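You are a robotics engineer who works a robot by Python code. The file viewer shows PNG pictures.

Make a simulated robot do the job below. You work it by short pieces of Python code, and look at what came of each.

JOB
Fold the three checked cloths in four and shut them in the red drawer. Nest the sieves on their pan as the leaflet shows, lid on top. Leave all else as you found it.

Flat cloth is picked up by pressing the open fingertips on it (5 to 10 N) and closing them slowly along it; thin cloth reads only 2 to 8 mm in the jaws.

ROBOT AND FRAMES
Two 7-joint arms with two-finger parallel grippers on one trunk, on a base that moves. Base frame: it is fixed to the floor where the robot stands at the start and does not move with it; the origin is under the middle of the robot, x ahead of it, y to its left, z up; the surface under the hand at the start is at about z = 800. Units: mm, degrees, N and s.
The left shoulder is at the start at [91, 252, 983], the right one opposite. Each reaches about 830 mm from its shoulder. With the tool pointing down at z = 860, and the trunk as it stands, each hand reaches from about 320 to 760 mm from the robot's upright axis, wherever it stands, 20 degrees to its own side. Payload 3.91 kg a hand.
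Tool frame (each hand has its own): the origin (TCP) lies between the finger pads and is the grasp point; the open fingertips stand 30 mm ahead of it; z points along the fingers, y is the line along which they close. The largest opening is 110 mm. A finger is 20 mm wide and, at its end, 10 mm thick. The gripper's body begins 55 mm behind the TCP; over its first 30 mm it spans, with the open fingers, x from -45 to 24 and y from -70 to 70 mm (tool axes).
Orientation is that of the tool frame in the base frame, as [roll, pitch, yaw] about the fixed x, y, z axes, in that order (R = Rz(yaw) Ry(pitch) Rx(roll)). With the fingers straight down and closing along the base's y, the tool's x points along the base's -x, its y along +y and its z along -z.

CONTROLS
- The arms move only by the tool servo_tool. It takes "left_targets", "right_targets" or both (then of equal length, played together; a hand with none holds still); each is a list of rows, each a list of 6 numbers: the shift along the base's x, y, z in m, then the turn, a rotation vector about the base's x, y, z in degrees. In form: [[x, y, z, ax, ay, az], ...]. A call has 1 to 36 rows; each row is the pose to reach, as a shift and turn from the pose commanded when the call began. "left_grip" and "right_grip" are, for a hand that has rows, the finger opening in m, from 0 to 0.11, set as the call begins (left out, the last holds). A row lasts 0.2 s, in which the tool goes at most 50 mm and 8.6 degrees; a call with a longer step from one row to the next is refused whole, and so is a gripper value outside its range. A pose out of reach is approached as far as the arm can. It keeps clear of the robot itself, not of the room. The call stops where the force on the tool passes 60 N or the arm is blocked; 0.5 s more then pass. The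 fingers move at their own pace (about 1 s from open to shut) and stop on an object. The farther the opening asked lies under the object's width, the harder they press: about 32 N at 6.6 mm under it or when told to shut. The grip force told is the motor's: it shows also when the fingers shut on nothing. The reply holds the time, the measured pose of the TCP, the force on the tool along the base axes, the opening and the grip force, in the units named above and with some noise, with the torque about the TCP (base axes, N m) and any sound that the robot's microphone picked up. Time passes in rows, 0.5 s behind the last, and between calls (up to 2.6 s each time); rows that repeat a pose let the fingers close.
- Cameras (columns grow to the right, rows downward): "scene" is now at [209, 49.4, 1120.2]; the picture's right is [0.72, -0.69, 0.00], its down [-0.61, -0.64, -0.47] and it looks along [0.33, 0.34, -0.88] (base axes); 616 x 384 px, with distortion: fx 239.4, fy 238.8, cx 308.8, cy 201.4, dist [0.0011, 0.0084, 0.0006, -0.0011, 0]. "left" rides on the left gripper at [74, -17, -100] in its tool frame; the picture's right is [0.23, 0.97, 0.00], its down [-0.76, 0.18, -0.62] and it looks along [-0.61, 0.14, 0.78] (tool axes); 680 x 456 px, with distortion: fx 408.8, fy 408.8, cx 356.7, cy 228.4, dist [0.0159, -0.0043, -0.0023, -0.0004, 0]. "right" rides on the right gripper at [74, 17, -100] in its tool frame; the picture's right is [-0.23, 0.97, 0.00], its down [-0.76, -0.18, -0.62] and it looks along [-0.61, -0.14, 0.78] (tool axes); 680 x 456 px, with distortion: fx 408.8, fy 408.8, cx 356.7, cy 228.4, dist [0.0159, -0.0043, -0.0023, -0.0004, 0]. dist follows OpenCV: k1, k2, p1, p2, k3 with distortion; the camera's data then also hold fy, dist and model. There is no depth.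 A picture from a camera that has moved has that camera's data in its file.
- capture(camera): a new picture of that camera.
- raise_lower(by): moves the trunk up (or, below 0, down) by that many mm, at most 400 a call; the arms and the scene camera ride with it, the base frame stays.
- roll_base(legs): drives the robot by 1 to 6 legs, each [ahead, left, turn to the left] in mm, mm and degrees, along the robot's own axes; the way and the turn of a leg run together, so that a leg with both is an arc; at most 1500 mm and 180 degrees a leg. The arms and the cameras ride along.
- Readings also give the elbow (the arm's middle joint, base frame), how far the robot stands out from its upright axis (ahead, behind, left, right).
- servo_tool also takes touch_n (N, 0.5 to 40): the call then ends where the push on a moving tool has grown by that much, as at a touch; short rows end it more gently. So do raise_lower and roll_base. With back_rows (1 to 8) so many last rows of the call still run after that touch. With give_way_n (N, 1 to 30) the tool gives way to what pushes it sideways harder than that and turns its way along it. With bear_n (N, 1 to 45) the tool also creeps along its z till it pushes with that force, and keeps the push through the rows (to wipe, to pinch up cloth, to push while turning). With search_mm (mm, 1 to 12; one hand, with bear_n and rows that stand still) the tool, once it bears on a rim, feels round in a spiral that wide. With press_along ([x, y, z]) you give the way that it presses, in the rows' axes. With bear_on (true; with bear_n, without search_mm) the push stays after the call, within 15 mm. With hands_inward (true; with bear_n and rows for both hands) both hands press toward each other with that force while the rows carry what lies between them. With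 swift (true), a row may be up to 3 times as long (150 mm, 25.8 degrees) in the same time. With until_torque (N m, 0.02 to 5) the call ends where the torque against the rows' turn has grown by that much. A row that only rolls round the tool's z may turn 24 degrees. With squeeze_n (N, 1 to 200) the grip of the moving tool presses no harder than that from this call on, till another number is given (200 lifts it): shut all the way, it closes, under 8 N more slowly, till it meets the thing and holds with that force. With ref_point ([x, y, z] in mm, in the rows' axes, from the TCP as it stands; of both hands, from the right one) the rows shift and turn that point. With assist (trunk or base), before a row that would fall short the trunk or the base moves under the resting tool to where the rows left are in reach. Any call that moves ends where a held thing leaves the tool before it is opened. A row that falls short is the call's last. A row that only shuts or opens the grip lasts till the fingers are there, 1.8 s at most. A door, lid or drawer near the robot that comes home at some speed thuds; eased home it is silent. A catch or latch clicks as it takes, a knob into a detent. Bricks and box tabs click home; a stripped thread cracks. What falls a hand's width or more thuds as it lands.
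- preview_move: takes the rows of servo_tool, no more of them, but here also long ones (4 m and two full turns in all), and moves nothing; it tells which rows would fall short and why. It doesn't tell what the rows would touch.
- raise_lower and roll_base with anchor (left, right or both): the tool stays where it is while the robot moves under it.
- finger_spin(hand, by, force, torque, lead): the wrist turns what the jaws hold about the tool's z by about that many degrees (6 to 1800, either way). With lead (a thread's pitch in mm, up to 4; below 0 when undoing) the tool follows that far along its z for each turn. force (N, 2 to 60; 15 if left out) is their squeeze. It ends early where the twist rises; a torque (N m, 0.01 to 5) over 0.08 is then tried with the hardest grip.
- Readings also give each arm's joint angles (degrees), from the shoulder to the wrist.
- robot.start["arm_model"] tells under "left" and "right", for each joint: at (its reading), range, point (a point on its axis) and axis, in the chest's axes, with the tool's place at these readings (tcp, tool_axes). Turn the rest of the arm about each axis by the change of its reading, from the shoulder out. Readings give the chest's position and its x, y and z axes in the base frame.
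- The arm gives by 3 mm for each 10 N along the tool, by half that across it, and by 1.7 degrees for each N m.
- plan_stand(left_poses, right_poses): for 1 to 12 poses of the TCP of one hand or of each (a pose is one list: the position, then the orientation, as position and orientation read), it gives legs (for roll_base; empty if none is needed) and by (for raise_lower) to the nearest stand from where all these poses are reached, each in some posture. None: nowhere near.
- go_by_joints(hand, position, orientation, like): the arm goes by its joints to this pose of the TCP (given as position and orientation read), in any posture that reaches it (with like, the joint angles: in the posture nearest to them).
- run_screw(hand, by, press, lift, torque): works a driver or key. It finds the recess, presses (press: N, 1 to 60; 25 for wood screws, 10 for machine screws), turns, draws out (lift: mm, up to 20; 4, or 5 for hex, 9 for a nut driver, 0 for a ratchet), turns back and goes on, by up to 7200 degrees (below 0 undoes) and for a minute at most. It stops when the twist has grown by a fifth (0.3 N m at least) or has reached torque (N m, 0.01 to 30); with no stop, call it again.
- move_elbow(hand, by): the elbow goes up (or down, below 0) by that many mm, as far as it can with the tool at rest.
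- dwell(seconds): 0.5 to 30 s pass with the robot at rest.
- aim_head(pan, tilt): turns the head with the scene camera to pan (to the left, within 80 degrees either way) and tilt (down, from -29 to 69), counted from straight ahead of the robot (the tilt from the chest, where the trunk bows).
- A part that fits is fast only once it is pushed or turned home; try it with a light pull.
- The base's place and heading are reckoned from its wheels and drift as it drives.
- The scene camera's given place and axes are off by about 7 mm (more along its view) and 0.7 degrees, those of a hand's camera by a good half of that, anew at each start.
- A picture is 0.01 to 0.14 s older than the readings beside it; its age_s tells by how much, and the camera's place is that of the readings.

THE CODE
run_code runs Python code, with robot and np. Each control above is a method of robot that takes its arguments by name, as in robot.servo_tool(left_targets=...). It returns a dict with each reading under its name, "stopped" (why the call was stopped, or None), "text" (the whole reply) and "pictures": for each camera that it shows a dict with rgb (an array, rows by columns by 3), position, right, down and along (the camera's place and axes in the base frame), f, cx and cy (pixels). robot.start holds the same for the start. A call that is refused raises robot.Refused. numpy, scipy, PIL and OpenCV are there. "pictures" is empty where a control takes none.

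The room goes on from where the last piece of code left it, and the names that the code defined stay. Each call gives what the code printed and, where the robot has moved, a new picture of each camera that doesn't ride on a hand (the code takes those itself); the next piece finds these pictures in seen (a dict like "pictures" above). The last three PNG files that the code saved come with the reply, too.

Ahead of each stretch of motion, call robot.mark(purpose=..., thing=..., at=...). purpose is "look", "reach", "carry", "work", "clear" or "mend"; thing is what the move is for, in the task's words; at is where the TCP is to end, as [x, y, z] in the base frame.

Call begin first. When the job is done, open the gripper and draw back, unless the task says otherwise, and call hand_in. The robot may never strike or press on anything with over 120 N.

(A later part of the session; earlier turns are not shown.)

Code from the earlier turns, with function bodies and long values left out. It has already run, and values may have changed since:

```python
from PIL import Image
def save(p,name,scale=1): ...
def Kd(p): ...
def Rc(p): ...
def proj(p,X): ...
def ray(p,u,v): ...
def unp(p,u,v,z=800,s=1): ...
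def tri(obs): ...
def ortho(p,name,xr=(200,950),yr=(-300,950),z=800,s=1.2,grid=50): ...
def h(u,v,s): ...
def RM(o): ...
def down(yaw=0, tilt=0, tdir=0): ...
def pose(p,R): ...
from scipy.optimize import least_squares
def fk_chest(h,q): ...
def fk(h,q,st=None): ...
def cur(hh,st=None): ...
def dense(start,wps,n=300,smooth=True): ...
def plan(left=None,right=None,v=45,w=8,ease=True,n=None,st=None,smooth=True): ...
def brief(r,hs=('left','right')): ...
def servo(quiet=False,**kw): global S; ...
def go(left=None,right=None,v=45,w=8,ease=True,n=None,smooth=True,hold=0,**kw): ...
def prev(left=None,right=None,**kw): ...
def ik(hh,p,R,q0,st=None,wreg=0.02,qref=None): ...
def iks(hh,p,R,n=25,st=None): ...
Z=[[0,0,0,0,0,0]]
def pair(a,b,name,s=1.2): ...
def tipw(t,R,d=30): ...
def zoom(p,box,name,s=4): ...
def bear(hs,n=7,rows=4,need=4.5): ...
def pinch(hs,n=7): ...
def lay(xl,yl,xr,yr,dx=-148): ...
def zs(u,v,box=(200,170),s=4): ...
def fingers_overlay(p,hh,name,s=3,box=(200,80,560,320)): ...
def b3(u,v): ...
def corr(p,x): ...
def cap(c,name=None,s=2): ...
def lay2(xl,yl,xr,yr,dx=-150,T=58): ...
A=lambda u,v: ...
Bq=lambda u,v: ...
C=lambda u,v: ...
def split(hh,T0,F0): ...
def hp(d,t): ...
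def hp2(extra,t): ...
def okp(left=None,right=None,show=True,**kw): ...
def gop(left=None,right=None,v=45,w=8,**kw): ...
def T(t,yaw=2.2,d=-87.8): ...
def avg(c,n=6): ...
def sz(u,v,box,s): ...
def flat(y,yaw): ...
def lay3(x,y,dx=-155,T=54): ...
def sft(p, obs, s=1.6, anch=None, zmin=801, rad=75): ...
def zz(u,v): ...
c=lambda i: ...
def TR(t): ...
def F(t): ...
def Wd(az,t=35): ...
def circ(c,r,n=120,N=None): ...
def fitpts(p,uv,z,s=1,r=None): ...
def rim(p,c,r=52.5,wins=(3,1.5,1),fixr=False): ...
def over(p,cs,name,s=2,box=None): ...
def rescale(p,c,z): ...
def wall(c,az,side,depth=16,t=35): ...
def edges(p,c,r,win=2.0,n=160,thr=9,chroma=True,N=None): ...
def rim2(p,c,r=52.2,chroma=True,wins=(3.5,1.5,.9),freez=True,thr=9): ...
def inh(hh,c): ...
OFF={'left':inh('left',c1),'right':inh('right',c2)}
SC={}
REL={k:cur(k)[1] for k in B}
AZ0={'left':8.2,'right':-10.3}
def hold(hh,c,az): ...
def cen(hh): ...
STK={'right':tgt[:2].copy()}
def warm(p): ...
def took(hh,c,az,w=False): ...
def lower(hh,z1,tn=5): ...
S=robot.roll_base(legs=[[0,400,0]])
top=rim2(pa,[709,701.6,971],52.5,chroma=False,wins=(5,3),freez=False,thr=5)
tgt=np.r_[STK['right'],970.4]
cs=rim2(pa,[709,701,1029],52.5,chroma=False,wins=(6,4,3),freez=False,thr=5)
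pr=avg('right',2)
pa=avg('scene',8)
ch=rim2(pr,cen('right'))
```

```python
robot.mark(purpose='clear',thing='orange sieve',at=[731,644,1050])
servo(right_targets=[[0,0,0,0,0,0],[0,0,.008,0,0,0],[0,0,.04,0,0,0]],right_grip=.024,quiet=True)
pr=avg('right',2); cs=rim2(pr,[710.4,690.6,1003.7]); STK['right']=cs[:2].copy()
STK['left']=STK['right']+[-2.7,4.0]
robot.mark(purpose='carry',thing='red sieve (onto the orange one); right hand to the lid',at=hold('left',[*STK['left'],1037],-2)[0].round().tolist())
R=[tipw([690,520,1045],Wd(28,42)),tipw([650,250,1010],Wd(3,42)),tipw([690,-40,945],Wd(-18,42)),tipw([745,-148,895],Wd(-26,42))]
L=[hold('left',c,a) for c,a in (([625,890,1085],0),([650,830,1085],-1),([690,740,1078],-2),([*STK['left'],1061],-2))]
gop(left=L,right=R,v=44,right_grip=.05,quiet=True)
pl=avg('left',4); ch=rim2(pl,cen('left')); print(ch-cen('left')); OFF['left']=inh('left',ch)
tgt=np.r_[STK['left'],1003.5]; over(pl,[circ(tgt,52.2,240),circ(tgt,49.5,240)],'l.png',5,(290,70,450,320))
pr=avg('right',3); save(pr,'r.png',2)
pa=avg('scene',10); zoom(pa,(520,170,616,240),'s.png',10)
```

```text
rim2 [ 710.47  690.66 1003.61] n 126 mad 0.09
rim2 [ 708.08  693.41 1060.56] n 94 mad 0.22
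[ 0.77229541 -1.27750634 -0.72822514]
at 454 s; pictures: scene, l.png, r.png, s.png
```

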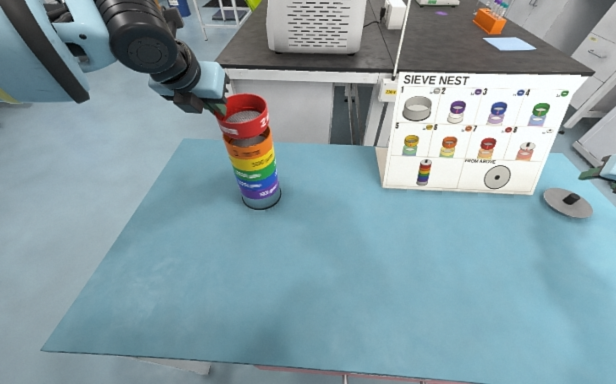

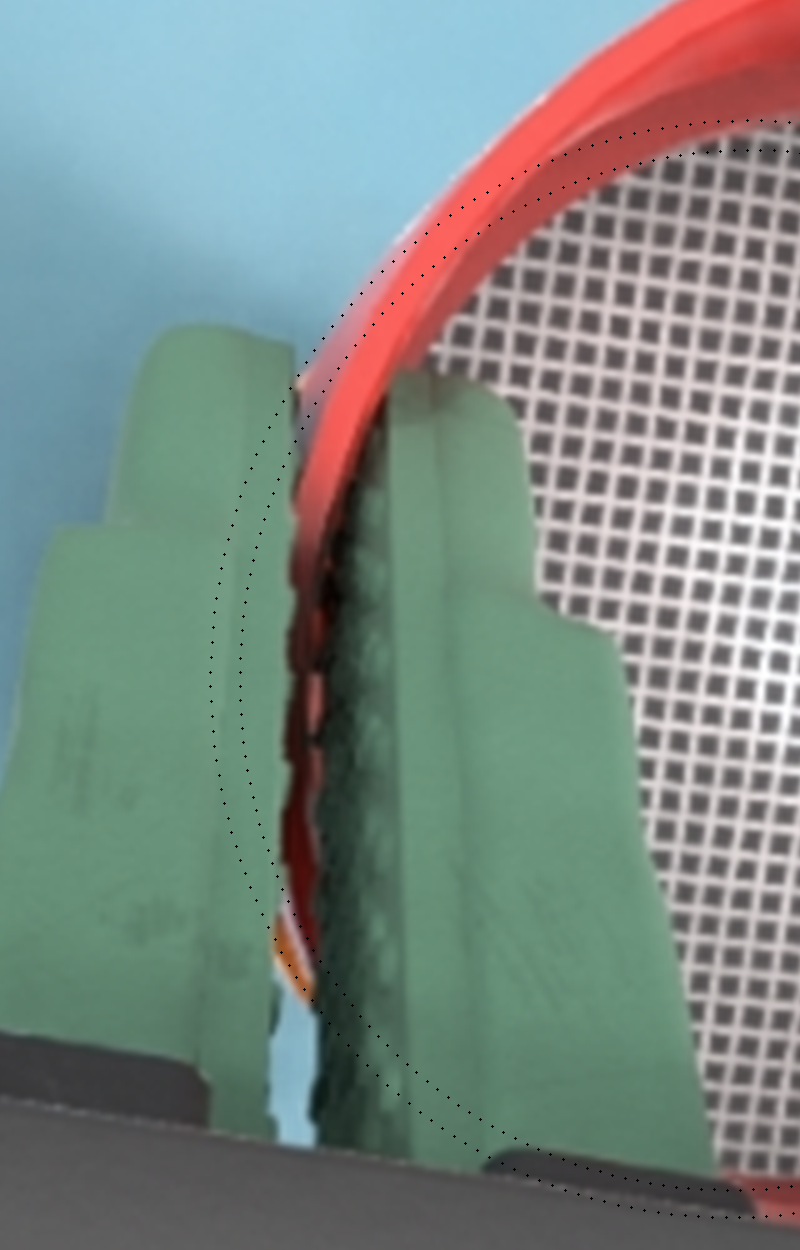

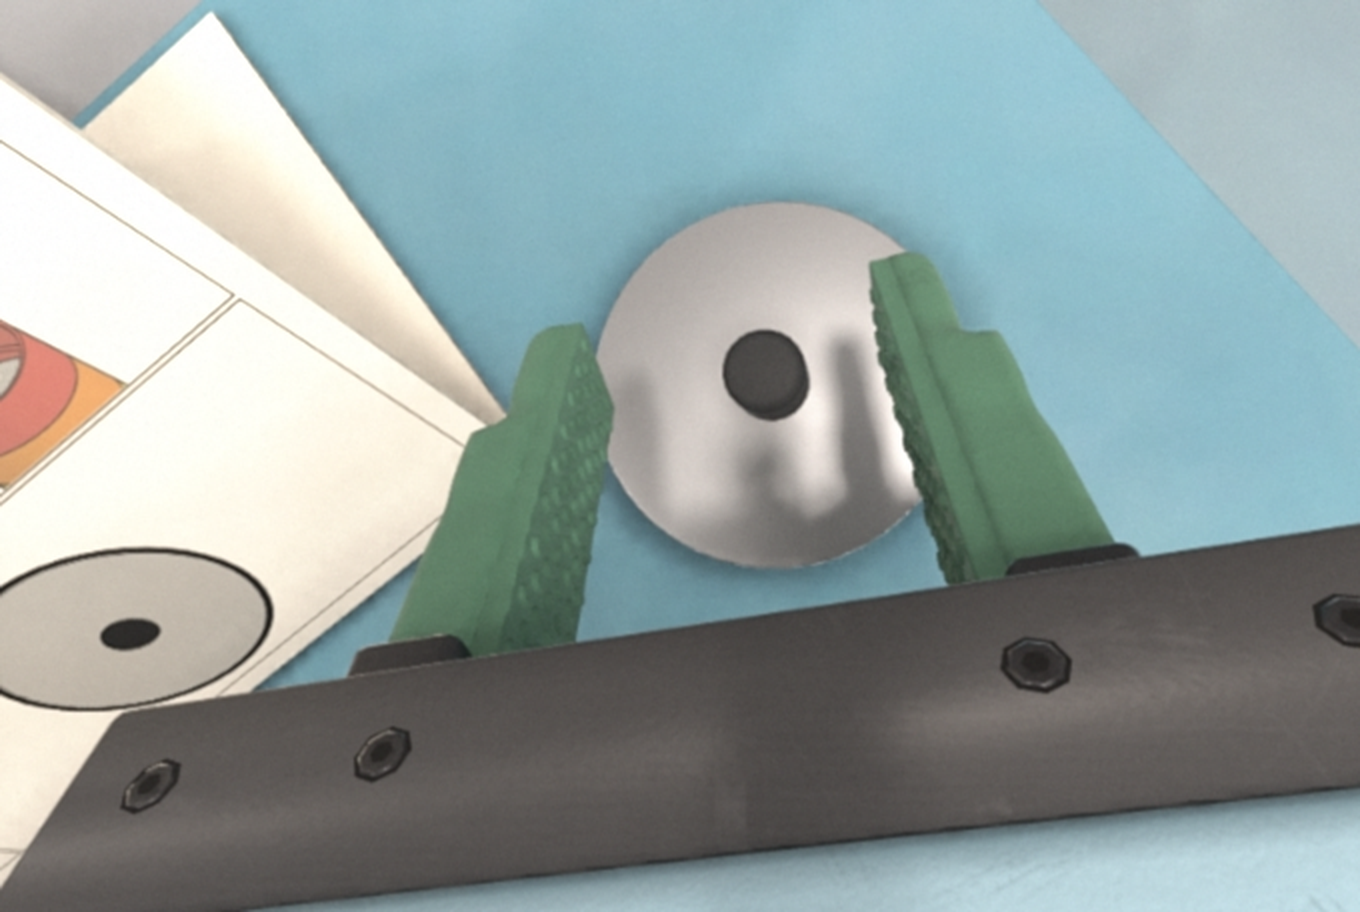

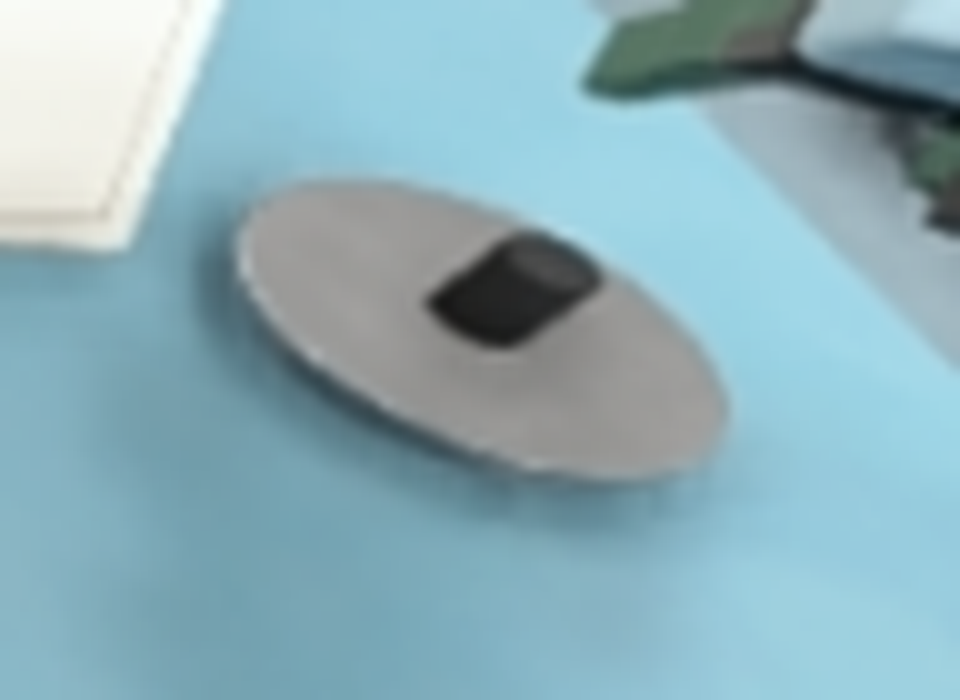

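```python
ch=rim2(warm(pl),cen('left'),chroma=False,wins=(2,1.2,.8))
ch2=rim2(pl,ch,wins=(1,.7,.6))
cm=rim2(pl,ch-[0,0,37],43.5,wins=(4,2,1))
over(pl,[circ(ch2,52.2),circ(cm,43.5)],'l.png',3,(320,20,670,370))
cD=rim2(pr,[751,-152,811],53,wins=(8,4,2),freez=False,thr=4); q,e=fitpts(pr,edges(pr,cD,53,2,thr=4),811); print(q,e)
qk,e=fitpts(pr,[(765,330),(723,372),(735,345),(795,342),(802,378),(760,410),(733,398)],835,2); print('knob',qk,e)
print('knob top',tri([(pr,*h(763,370,2)),(pa,*sz(553,258,(520,170),10))]))
print('knob base scene',unp(pa,*sz(483,318,(520,170),10),811), 'disc',unp(pa,*sz(483,325,(520,170),10),811), [unp(pa,*sz(553,258,(520,170),10),z).round() for z in (830,835,840)])
over(pr,[circ(np.r_[q[:2],811],q[2])],'r.png',2)
```

```text
rim2 [ 709.07  692.76 1059.64] n 98 mad 0.18
rim2 [ 709.15  693.38 1059.76] n 81 mad 0.15
rim2 [ 710.13  695.83 1029.26] n 121 mad 0.16
rim2 [ 747.99 -150.62  811.  ] n 114 mad 0.70
[ 748.86721186 -149.96231848   51.96177695] 2.5296777879151477
knob [ 749.00379211 -149.93635977   10.15564074] 0.43115140556839826
knob top (array([ 751.02976879, -148.65234533,  835.61444362]), [2.387199960154646, 2.3871999601547027])
knob base scene [ 753.39235431 -150.07377881  811.        ] disc [ 750.72063171 -148.59334259  811.        ] [array([ 759., -156.,  830.]), array([ 754., -149.,  835.]), array([ 749., -142.,  840.])]
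at 454 s; pictures: l.png, r.png
```

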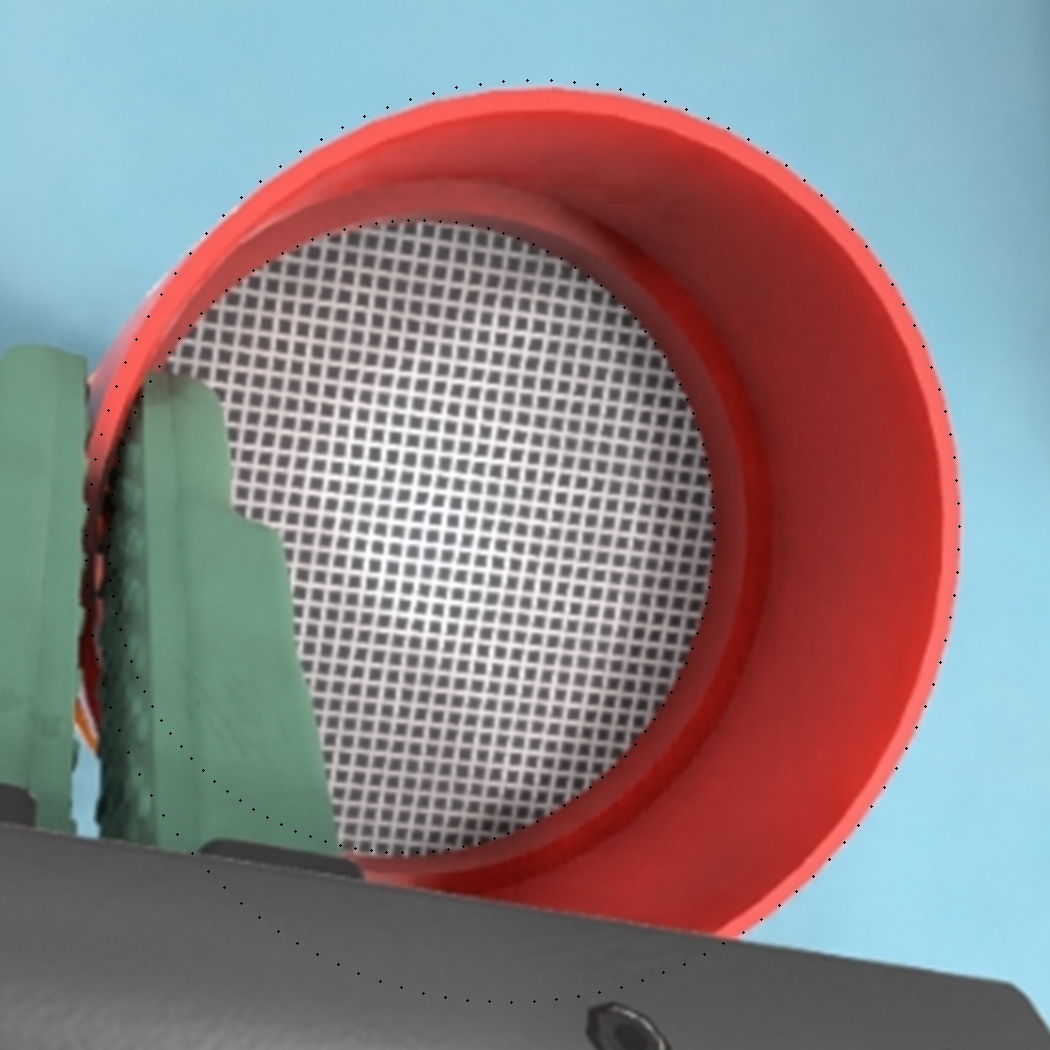

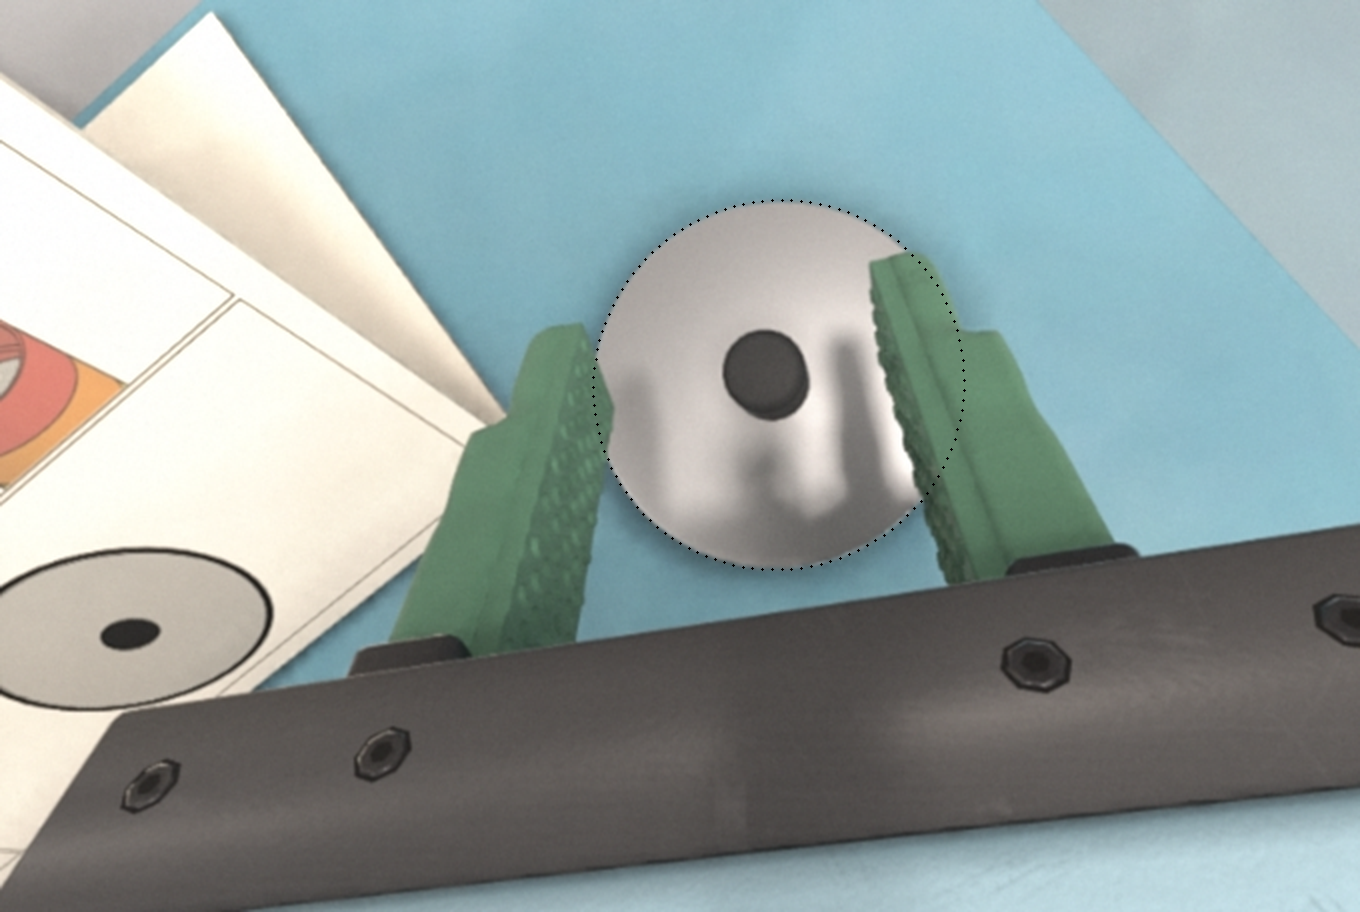

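```python
print(STK,OFF,AZ0)
print(cen('left'),cur('left'),cur('right'))
```

```text
{'right': array([710.47247127, 690.65828894]), 'left': array([707.77247127, 694.65828894])} {'left': array([ 3.16505378, 50.82825516, 13.69248211]), 'right': array([  3.68471532, -50.26116277,  10.41613464])} {'left': -5, 'right': -2}
[ 708.08287115  693.41405166 1060.56322386] (array([ 699.6,  744.6, 1070. ]), Rotation.from_matrix(array([[ 0.8164866 , -0.03912648,  0.57603711],
                            [-0.03279349, -0.99923325, -0.0213893 ],
                            [ 0.57643232, -0.00142619, -0.81714365]]))) (array([ 726.9, -140.3,  917.8]), Rotation.from_matrix(array([[ 0.66783976, -0.4394115 ,  0.60075584],
                            [-0.3286179 , -0.89828213, -0.29171817],
                            [ 0.66783256, -0.00259813, -0.74430701]])))
at 454 s; pictures: none, as the robot has not moved
```

```python
pl=avg('left',4); pr=avg('right',4); ps=avg('scene',4)
save(pl,'l.png',2); save(pr,'r.png',2); save(ps,'s.png',2)
```

```text
at 454 s; pictures: l.png, r.png, s.png
```

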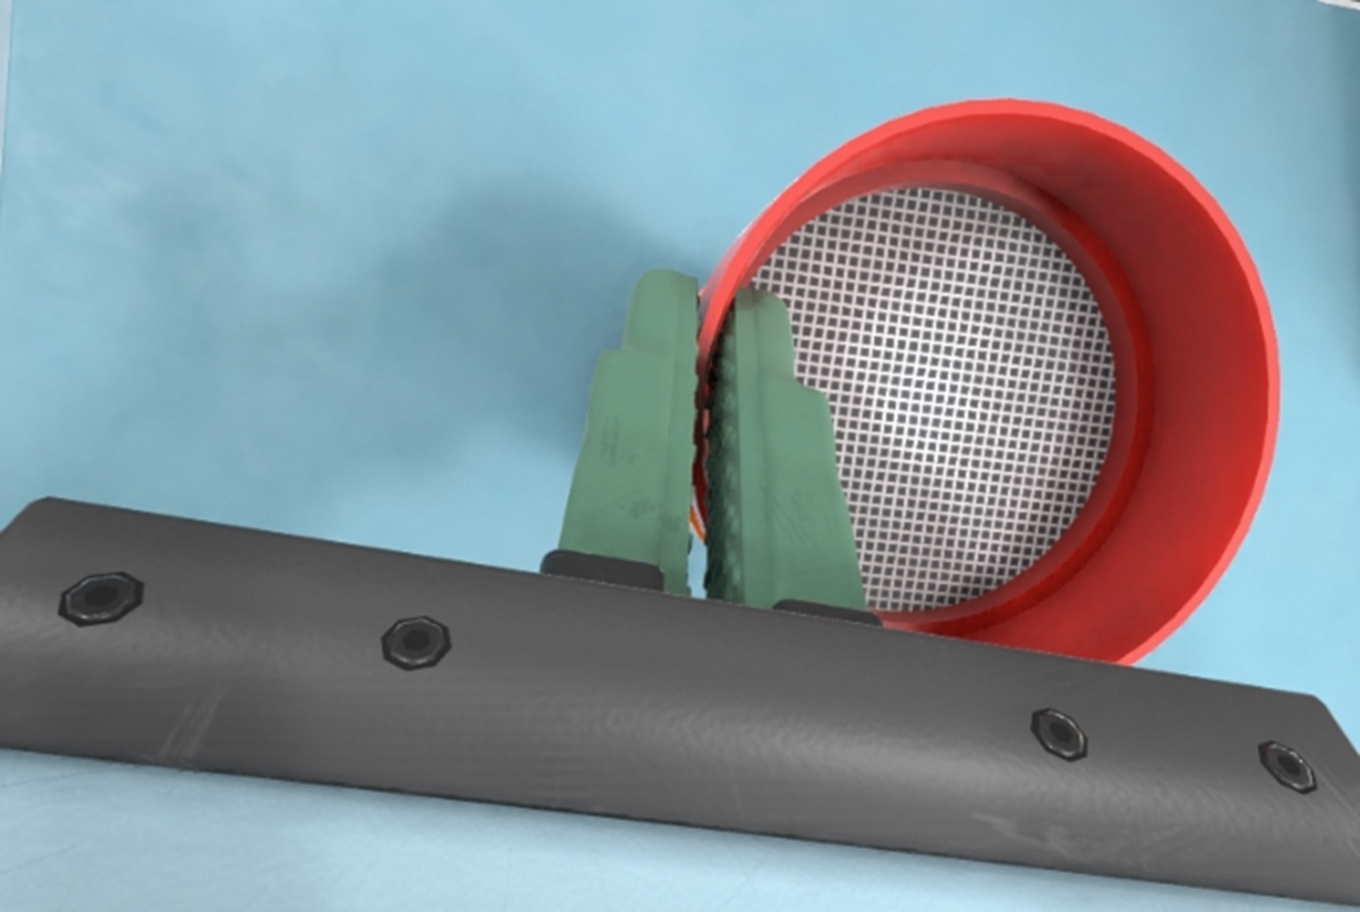

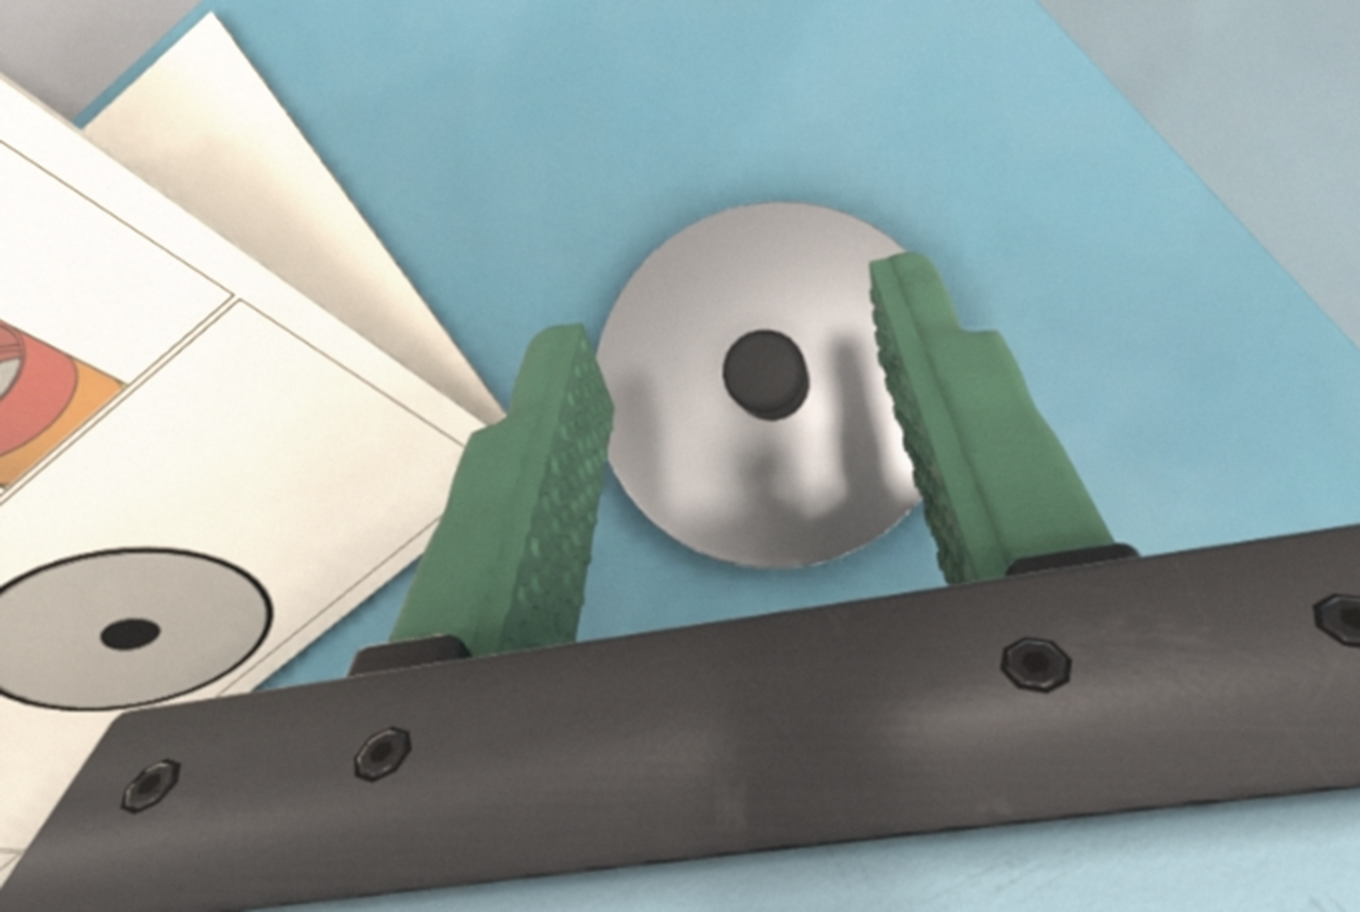

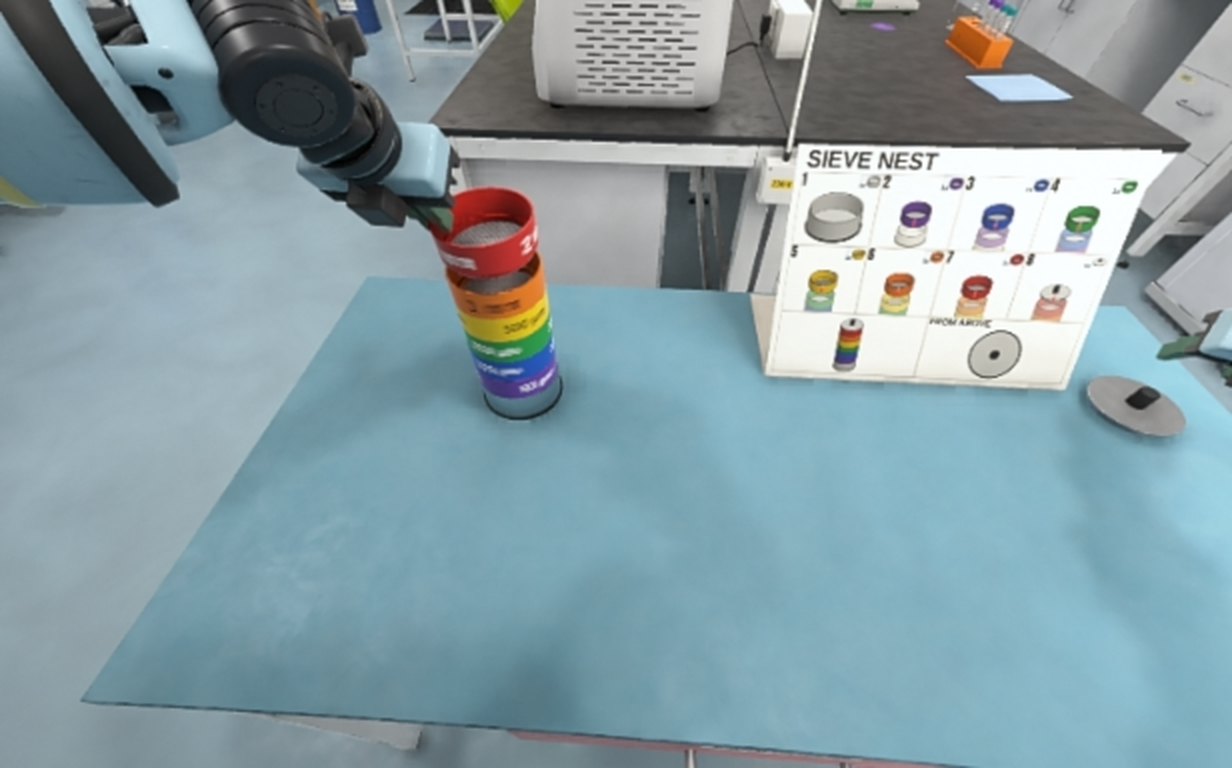

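```python
STK0=STK['left'].copy(); STK['left']=np.array([706.7,693.0])
robot.mark(purpose='carry',thing='red sieve',at=[698,744,1046])
d=np.r_[STK['left'],1047]-cen('left')
servo(quiet=True,left_targets=[list(d/1000*.6)+[0,0,0],list(d/1000)+[0,0,0]])
print(cen('left'),S['left_force'])
lower('left',1027)
pl=avg('left',3); ps=avg('scene',4)
save(pl,'l.png',1.5); zoom(ps,(200,70,310,220),'s.png',6) if False else Image.fromarray(ps['rgb'][70:220,200:310]).resize((660,900),Image.LANCZOS).save('s.png')
```

```text
[ 706.68287115  693.01405166 1047.46322386] [-0.3, -1.4, -0.3]
t=456.6 stopped=stopped in row 6 (left hand): the force on the tool changed by as much as was asked; the commanded pose now lies on the row's line, as far along as the tool got
 left p=[698.0, 744.9, 1047.1] o=[179.8, -35.1, -2.2] F=[-0.5, -1.1, 0.9] w=4.8 gf=32.4 q=[137, 42, -112, 98, 76, -60, -122]
 left joints allow a turn about the tool's z of: [50.0, -300.0] | stopped in row 6 (left hand): the force on the tool changed by as much as was asked; the commanded pose now lies on the row's line, as far along as the tool got
rim centre now [ 706.4  693.7 1037.9] F [-0.5, -1.1, 0.9] T [0.2, 0.08, 0.06] stopped True
at 457 s; pictures: scene, l.png, s.png
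```

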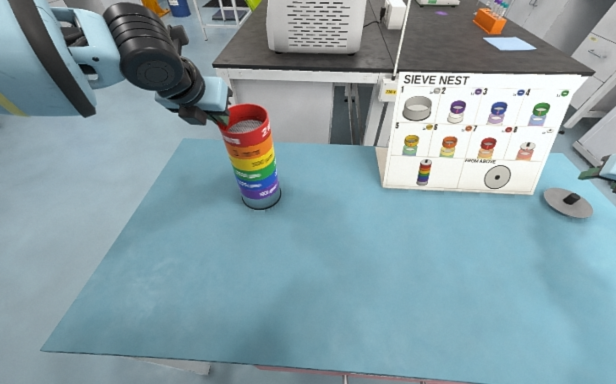

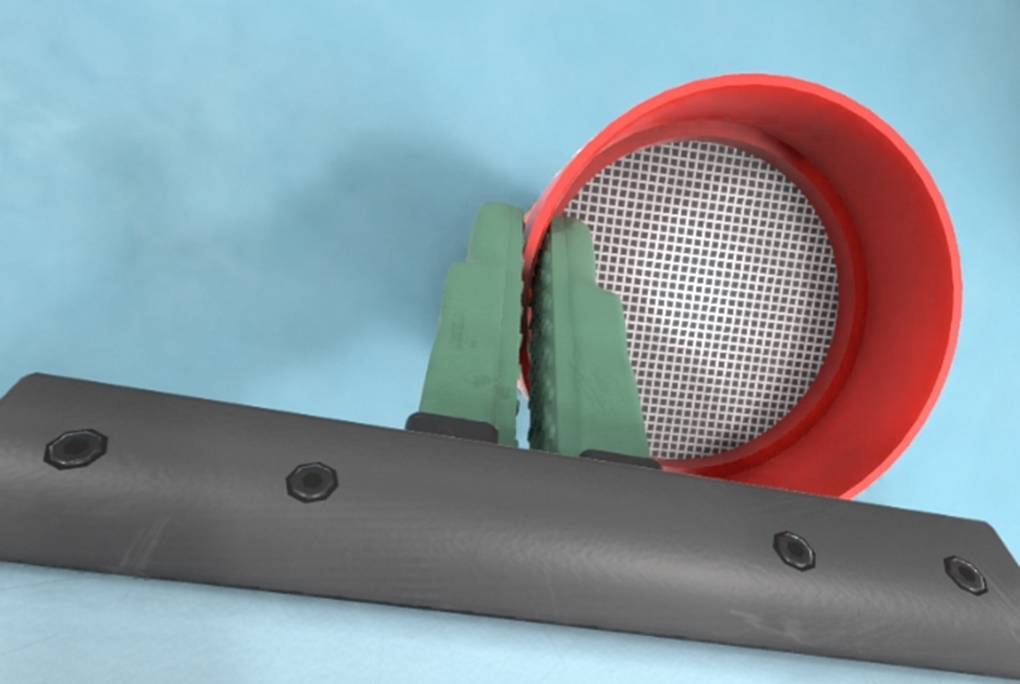

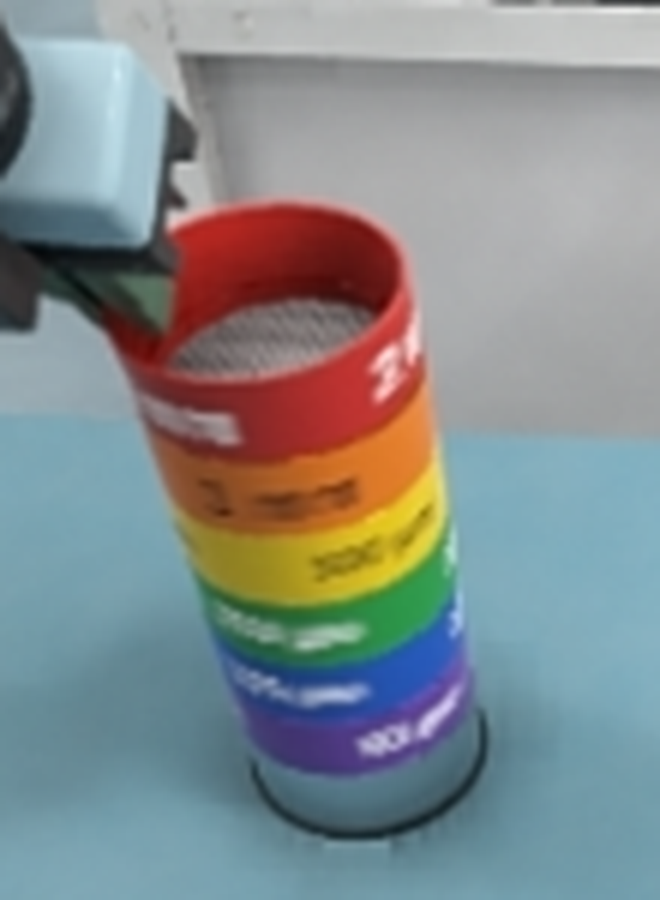

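```python
robot.mark(purpose='clear',thing='red sieve',at=[585,885,1110])
servo(quiet=True,left_targets=[[0]*6,[0,0,.008,0,0,0],[0,0,.04,0,0,0]],left_grip=.024)
gop(left=[tipw([690,790,1105],Wd(-2,36)),tipw([600,885,1090],Wd(0,40))],left_grip=.05)
pr=avg('right',4); ps=avg('scene',4); pl=avg('left',3)
c=rim2(pr,[749,-150,811],r=52.2,chroma=True,freez=False)
c2=rim2(pr,[749,-150,811],r=52.2,chroma=True,freez=True)
over(pr,[circ(c,52.2),circ([c[0],c[1],835],10,40),circ([c[0],c[1],811],10,40)],'r.png',3,(270,80,500,300))
Image.fromarray(ps['rgb'][70:220,200:310]).resize((660,900),Image.LANCZOS).save('s.png'); save(pl,'l.png',1.5)
```

```text
t=459.5 stopped=None
 left p=[580.6, 884.1, 1112.6] o=[-179.6, -40.2, 0.1] F=[-0.3, -1.7, 1.0] w=49.8 gf=0.0 q=[152, 75, -112, 121, 76, -69, -132]
 left joints allow a turn about the tool's z of: [40.0, -300.0]
rim2 [ 748.64 -149.81  811.  ] n 93 mad 0.17
rim2 [ 749.22 -149.73  809.52] n 94 mad 0.08
at 459 s; pictures: scene, r.png, s.png, l.png
```

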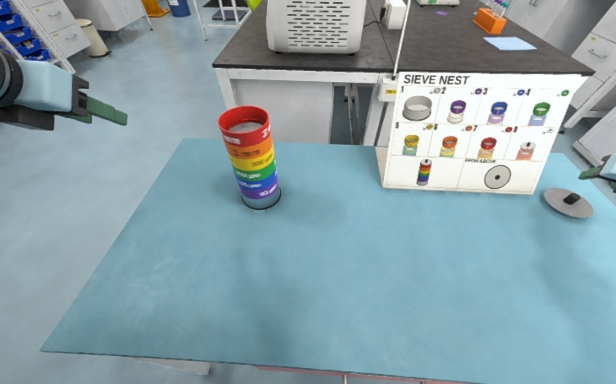

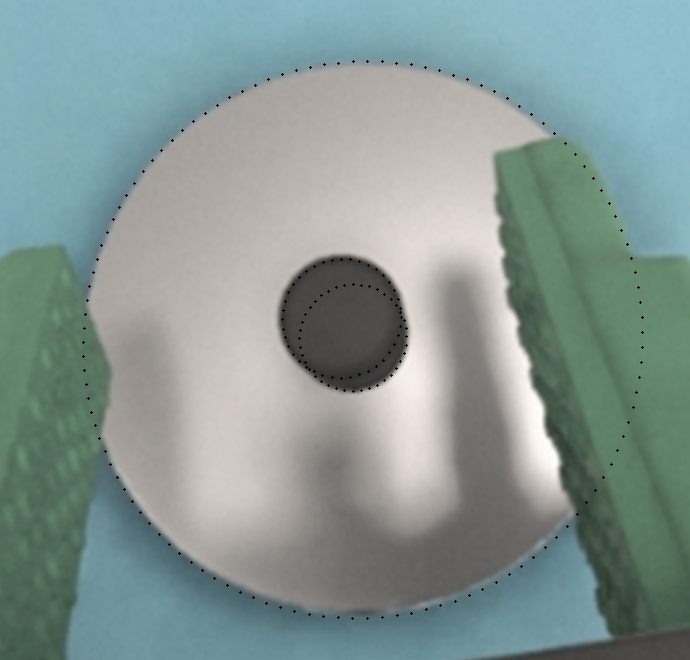

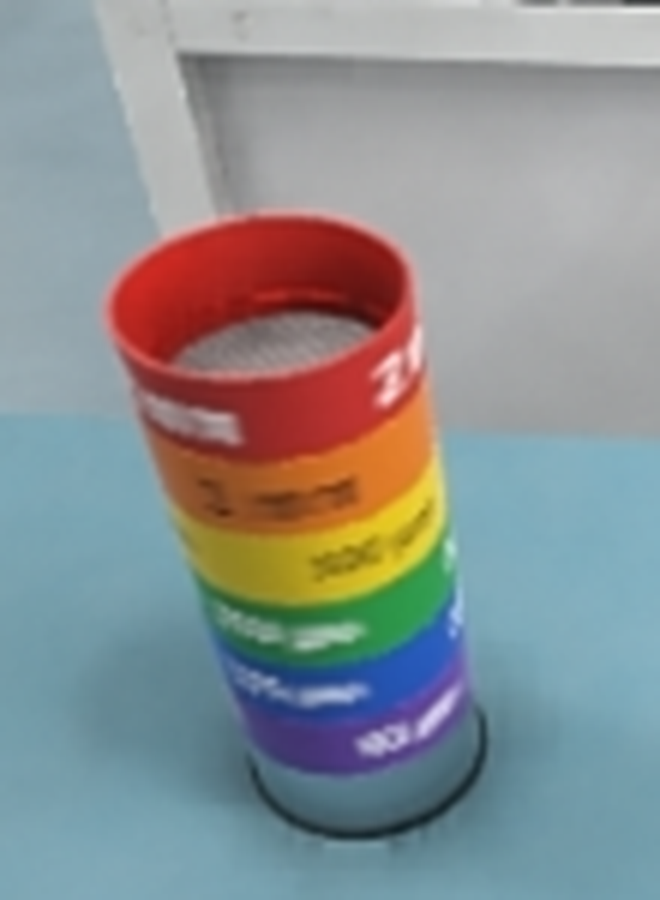

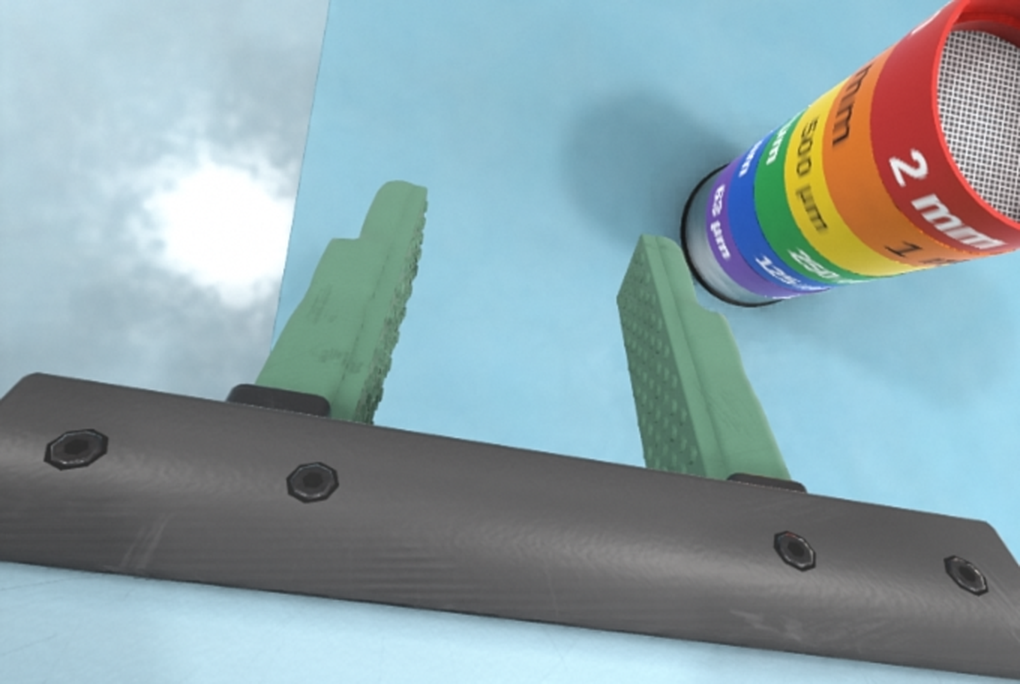

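```python
LC=np.array([749,-149.75,810.]); az=-26; u=np.array([np.cos(np.radians(az)),np.sin(np.radians(az)),0])
g=tipw(LC+6*u+[0,0,10.5],Wd(az,42))
OFF['right']=g[1].inv().apply(LC-g[0]); REL['right']=g[1]; AZ0['right']=az
path=[g,hold('right',LC+[-8,-3,50],-26),hold('right',[665,-90,960],-18),hold('right',[640,150,1050],0),hold('right',[660,450,1085],22),hold('right',[710.5,690.7,1085],36),hold('right',[710.5,690.7,1035],36)]
for k in range(1,len(path)+1):
    try: print(k,okp(None,path[:k],show=(k==len(path)),v=60,w=10))
    except Exception as e: print(k,e)
```

```text
1 True
2 True
3 True
4 True
5 True
6 True
every row is in reach
7 True
at 459 s; pictures: scene
```

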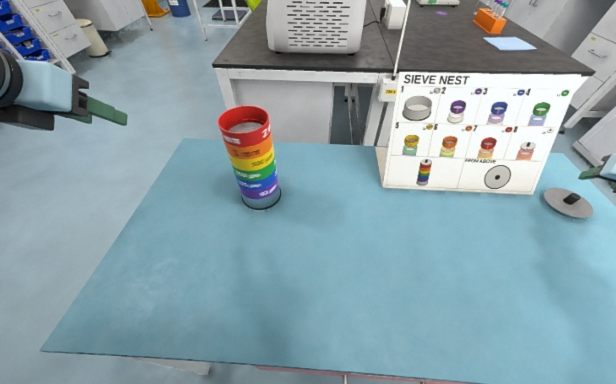

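```python
robot.mark(purpose='reach',thing='lid',at=[round(float(x)) for x in g[0]])
r=gop(right=[g],v=30,right_grip=.04)
if not r['stopped'] and abs(S['right_force'][2])<6:
    servo(right_targets=Z,right_grip=0.0,squeeze_n=200)
pr=avg('right',3); save(pr,'r.png',2)
```

```text
t=460.6 stopped=None
 right p=[736.3, -143.2, 842.8] o=[-179.8, -41.9, -26.1] F=[0.6, 0.8, 0.3] w=39.8 gf=0.1 q=[100, 53, -100, 41, -96, 29, 25]
 right joints allow a turn about the tool's z of: [150.0, -190.0]
t=461.4 stopped=None
 right p=[736.2, -143.4, 842.9] o=[180.0, -42.0, -26.0] F=[0.8, 0.4, 0.4] w=21.1 gf=31.9 q=[100, 53, -100, 41, -96, 29, 25]
 right joints allow a turn about the tool's z of: [150.0, -190.0]
at 461 s; pictures: scene, r.png
```

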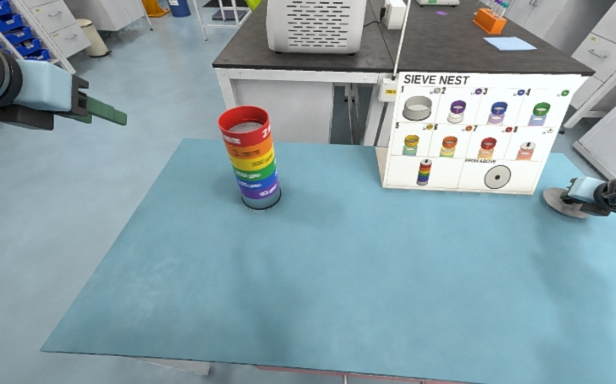

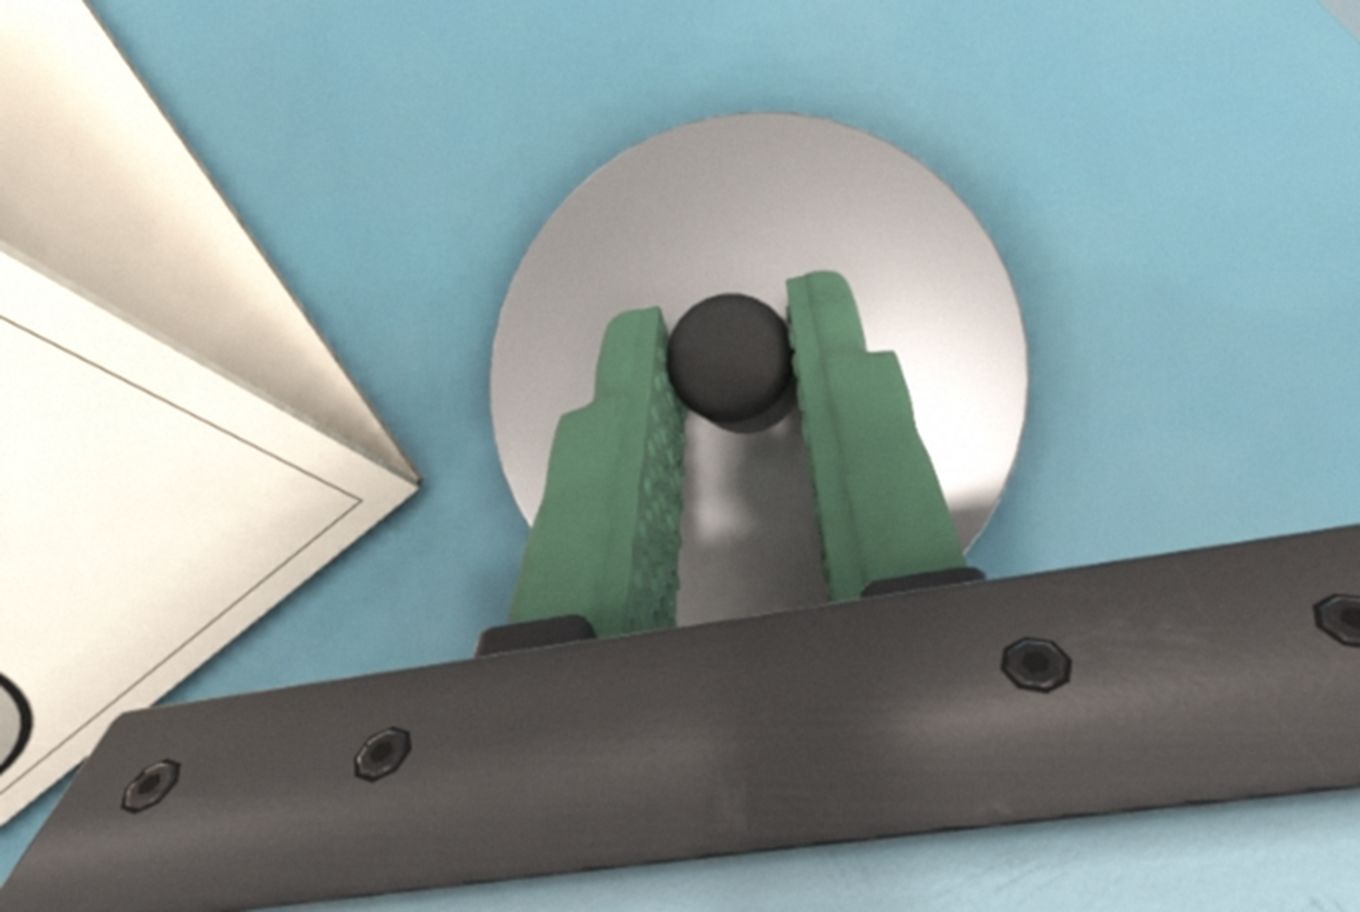

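```python
c=rim2(pr,[749,-149.75,810]); OFF['right']=inh('right',c); REL['right']=cur('right')[1]; AZ0['right']=-26; print(OFF['right'])
path=[hold('right',c+[-10,-4,50],-26),hold('right',[665,-90,960],-18),hold('right',[640,150,1050],0),hold('right',[670,420,1085],22),hold('right',[712,605,1082],35)]
robot.mark(purpose='carry',thing='lid',at=[round(float(x)) for x in hold('right',[710.5,690.7,1040],36)[0]])
gop(right=path,v=45)
pr=avg('right',4); ps=avg('scene',4)
print(cen('right'))
over(pr,[circ(cen('right'),52.2),circ([710.5,690.7,1036.6],52.2)],'r.png',2)
Image.fromarray(ps['rgb'][50:220,200:380]).resize((900,850),Image.LANCZOS).save('s.png')
```

```text
rim2 [ 750.22 -148.44  808.47] n 97 mad 0.02
[-12.03073358  -1.61727679  35.50094757]
t=466.3 stopped=None
 right p=[700.8, 595.8, 1116.0] o=[179.9, -42.0, 35.1] F=[0.9, 0.5, -0.1] w=21.1 gf=32.3 q=[128, 7, -90, 74, -104, 61, 39]
 right joints allow a turn about the tool's z of: [160.0, -210.0]
[ 712.02743018  605.59178342 1081.56546498]
at 466 s; pictures: scene, r.png, s.png
```

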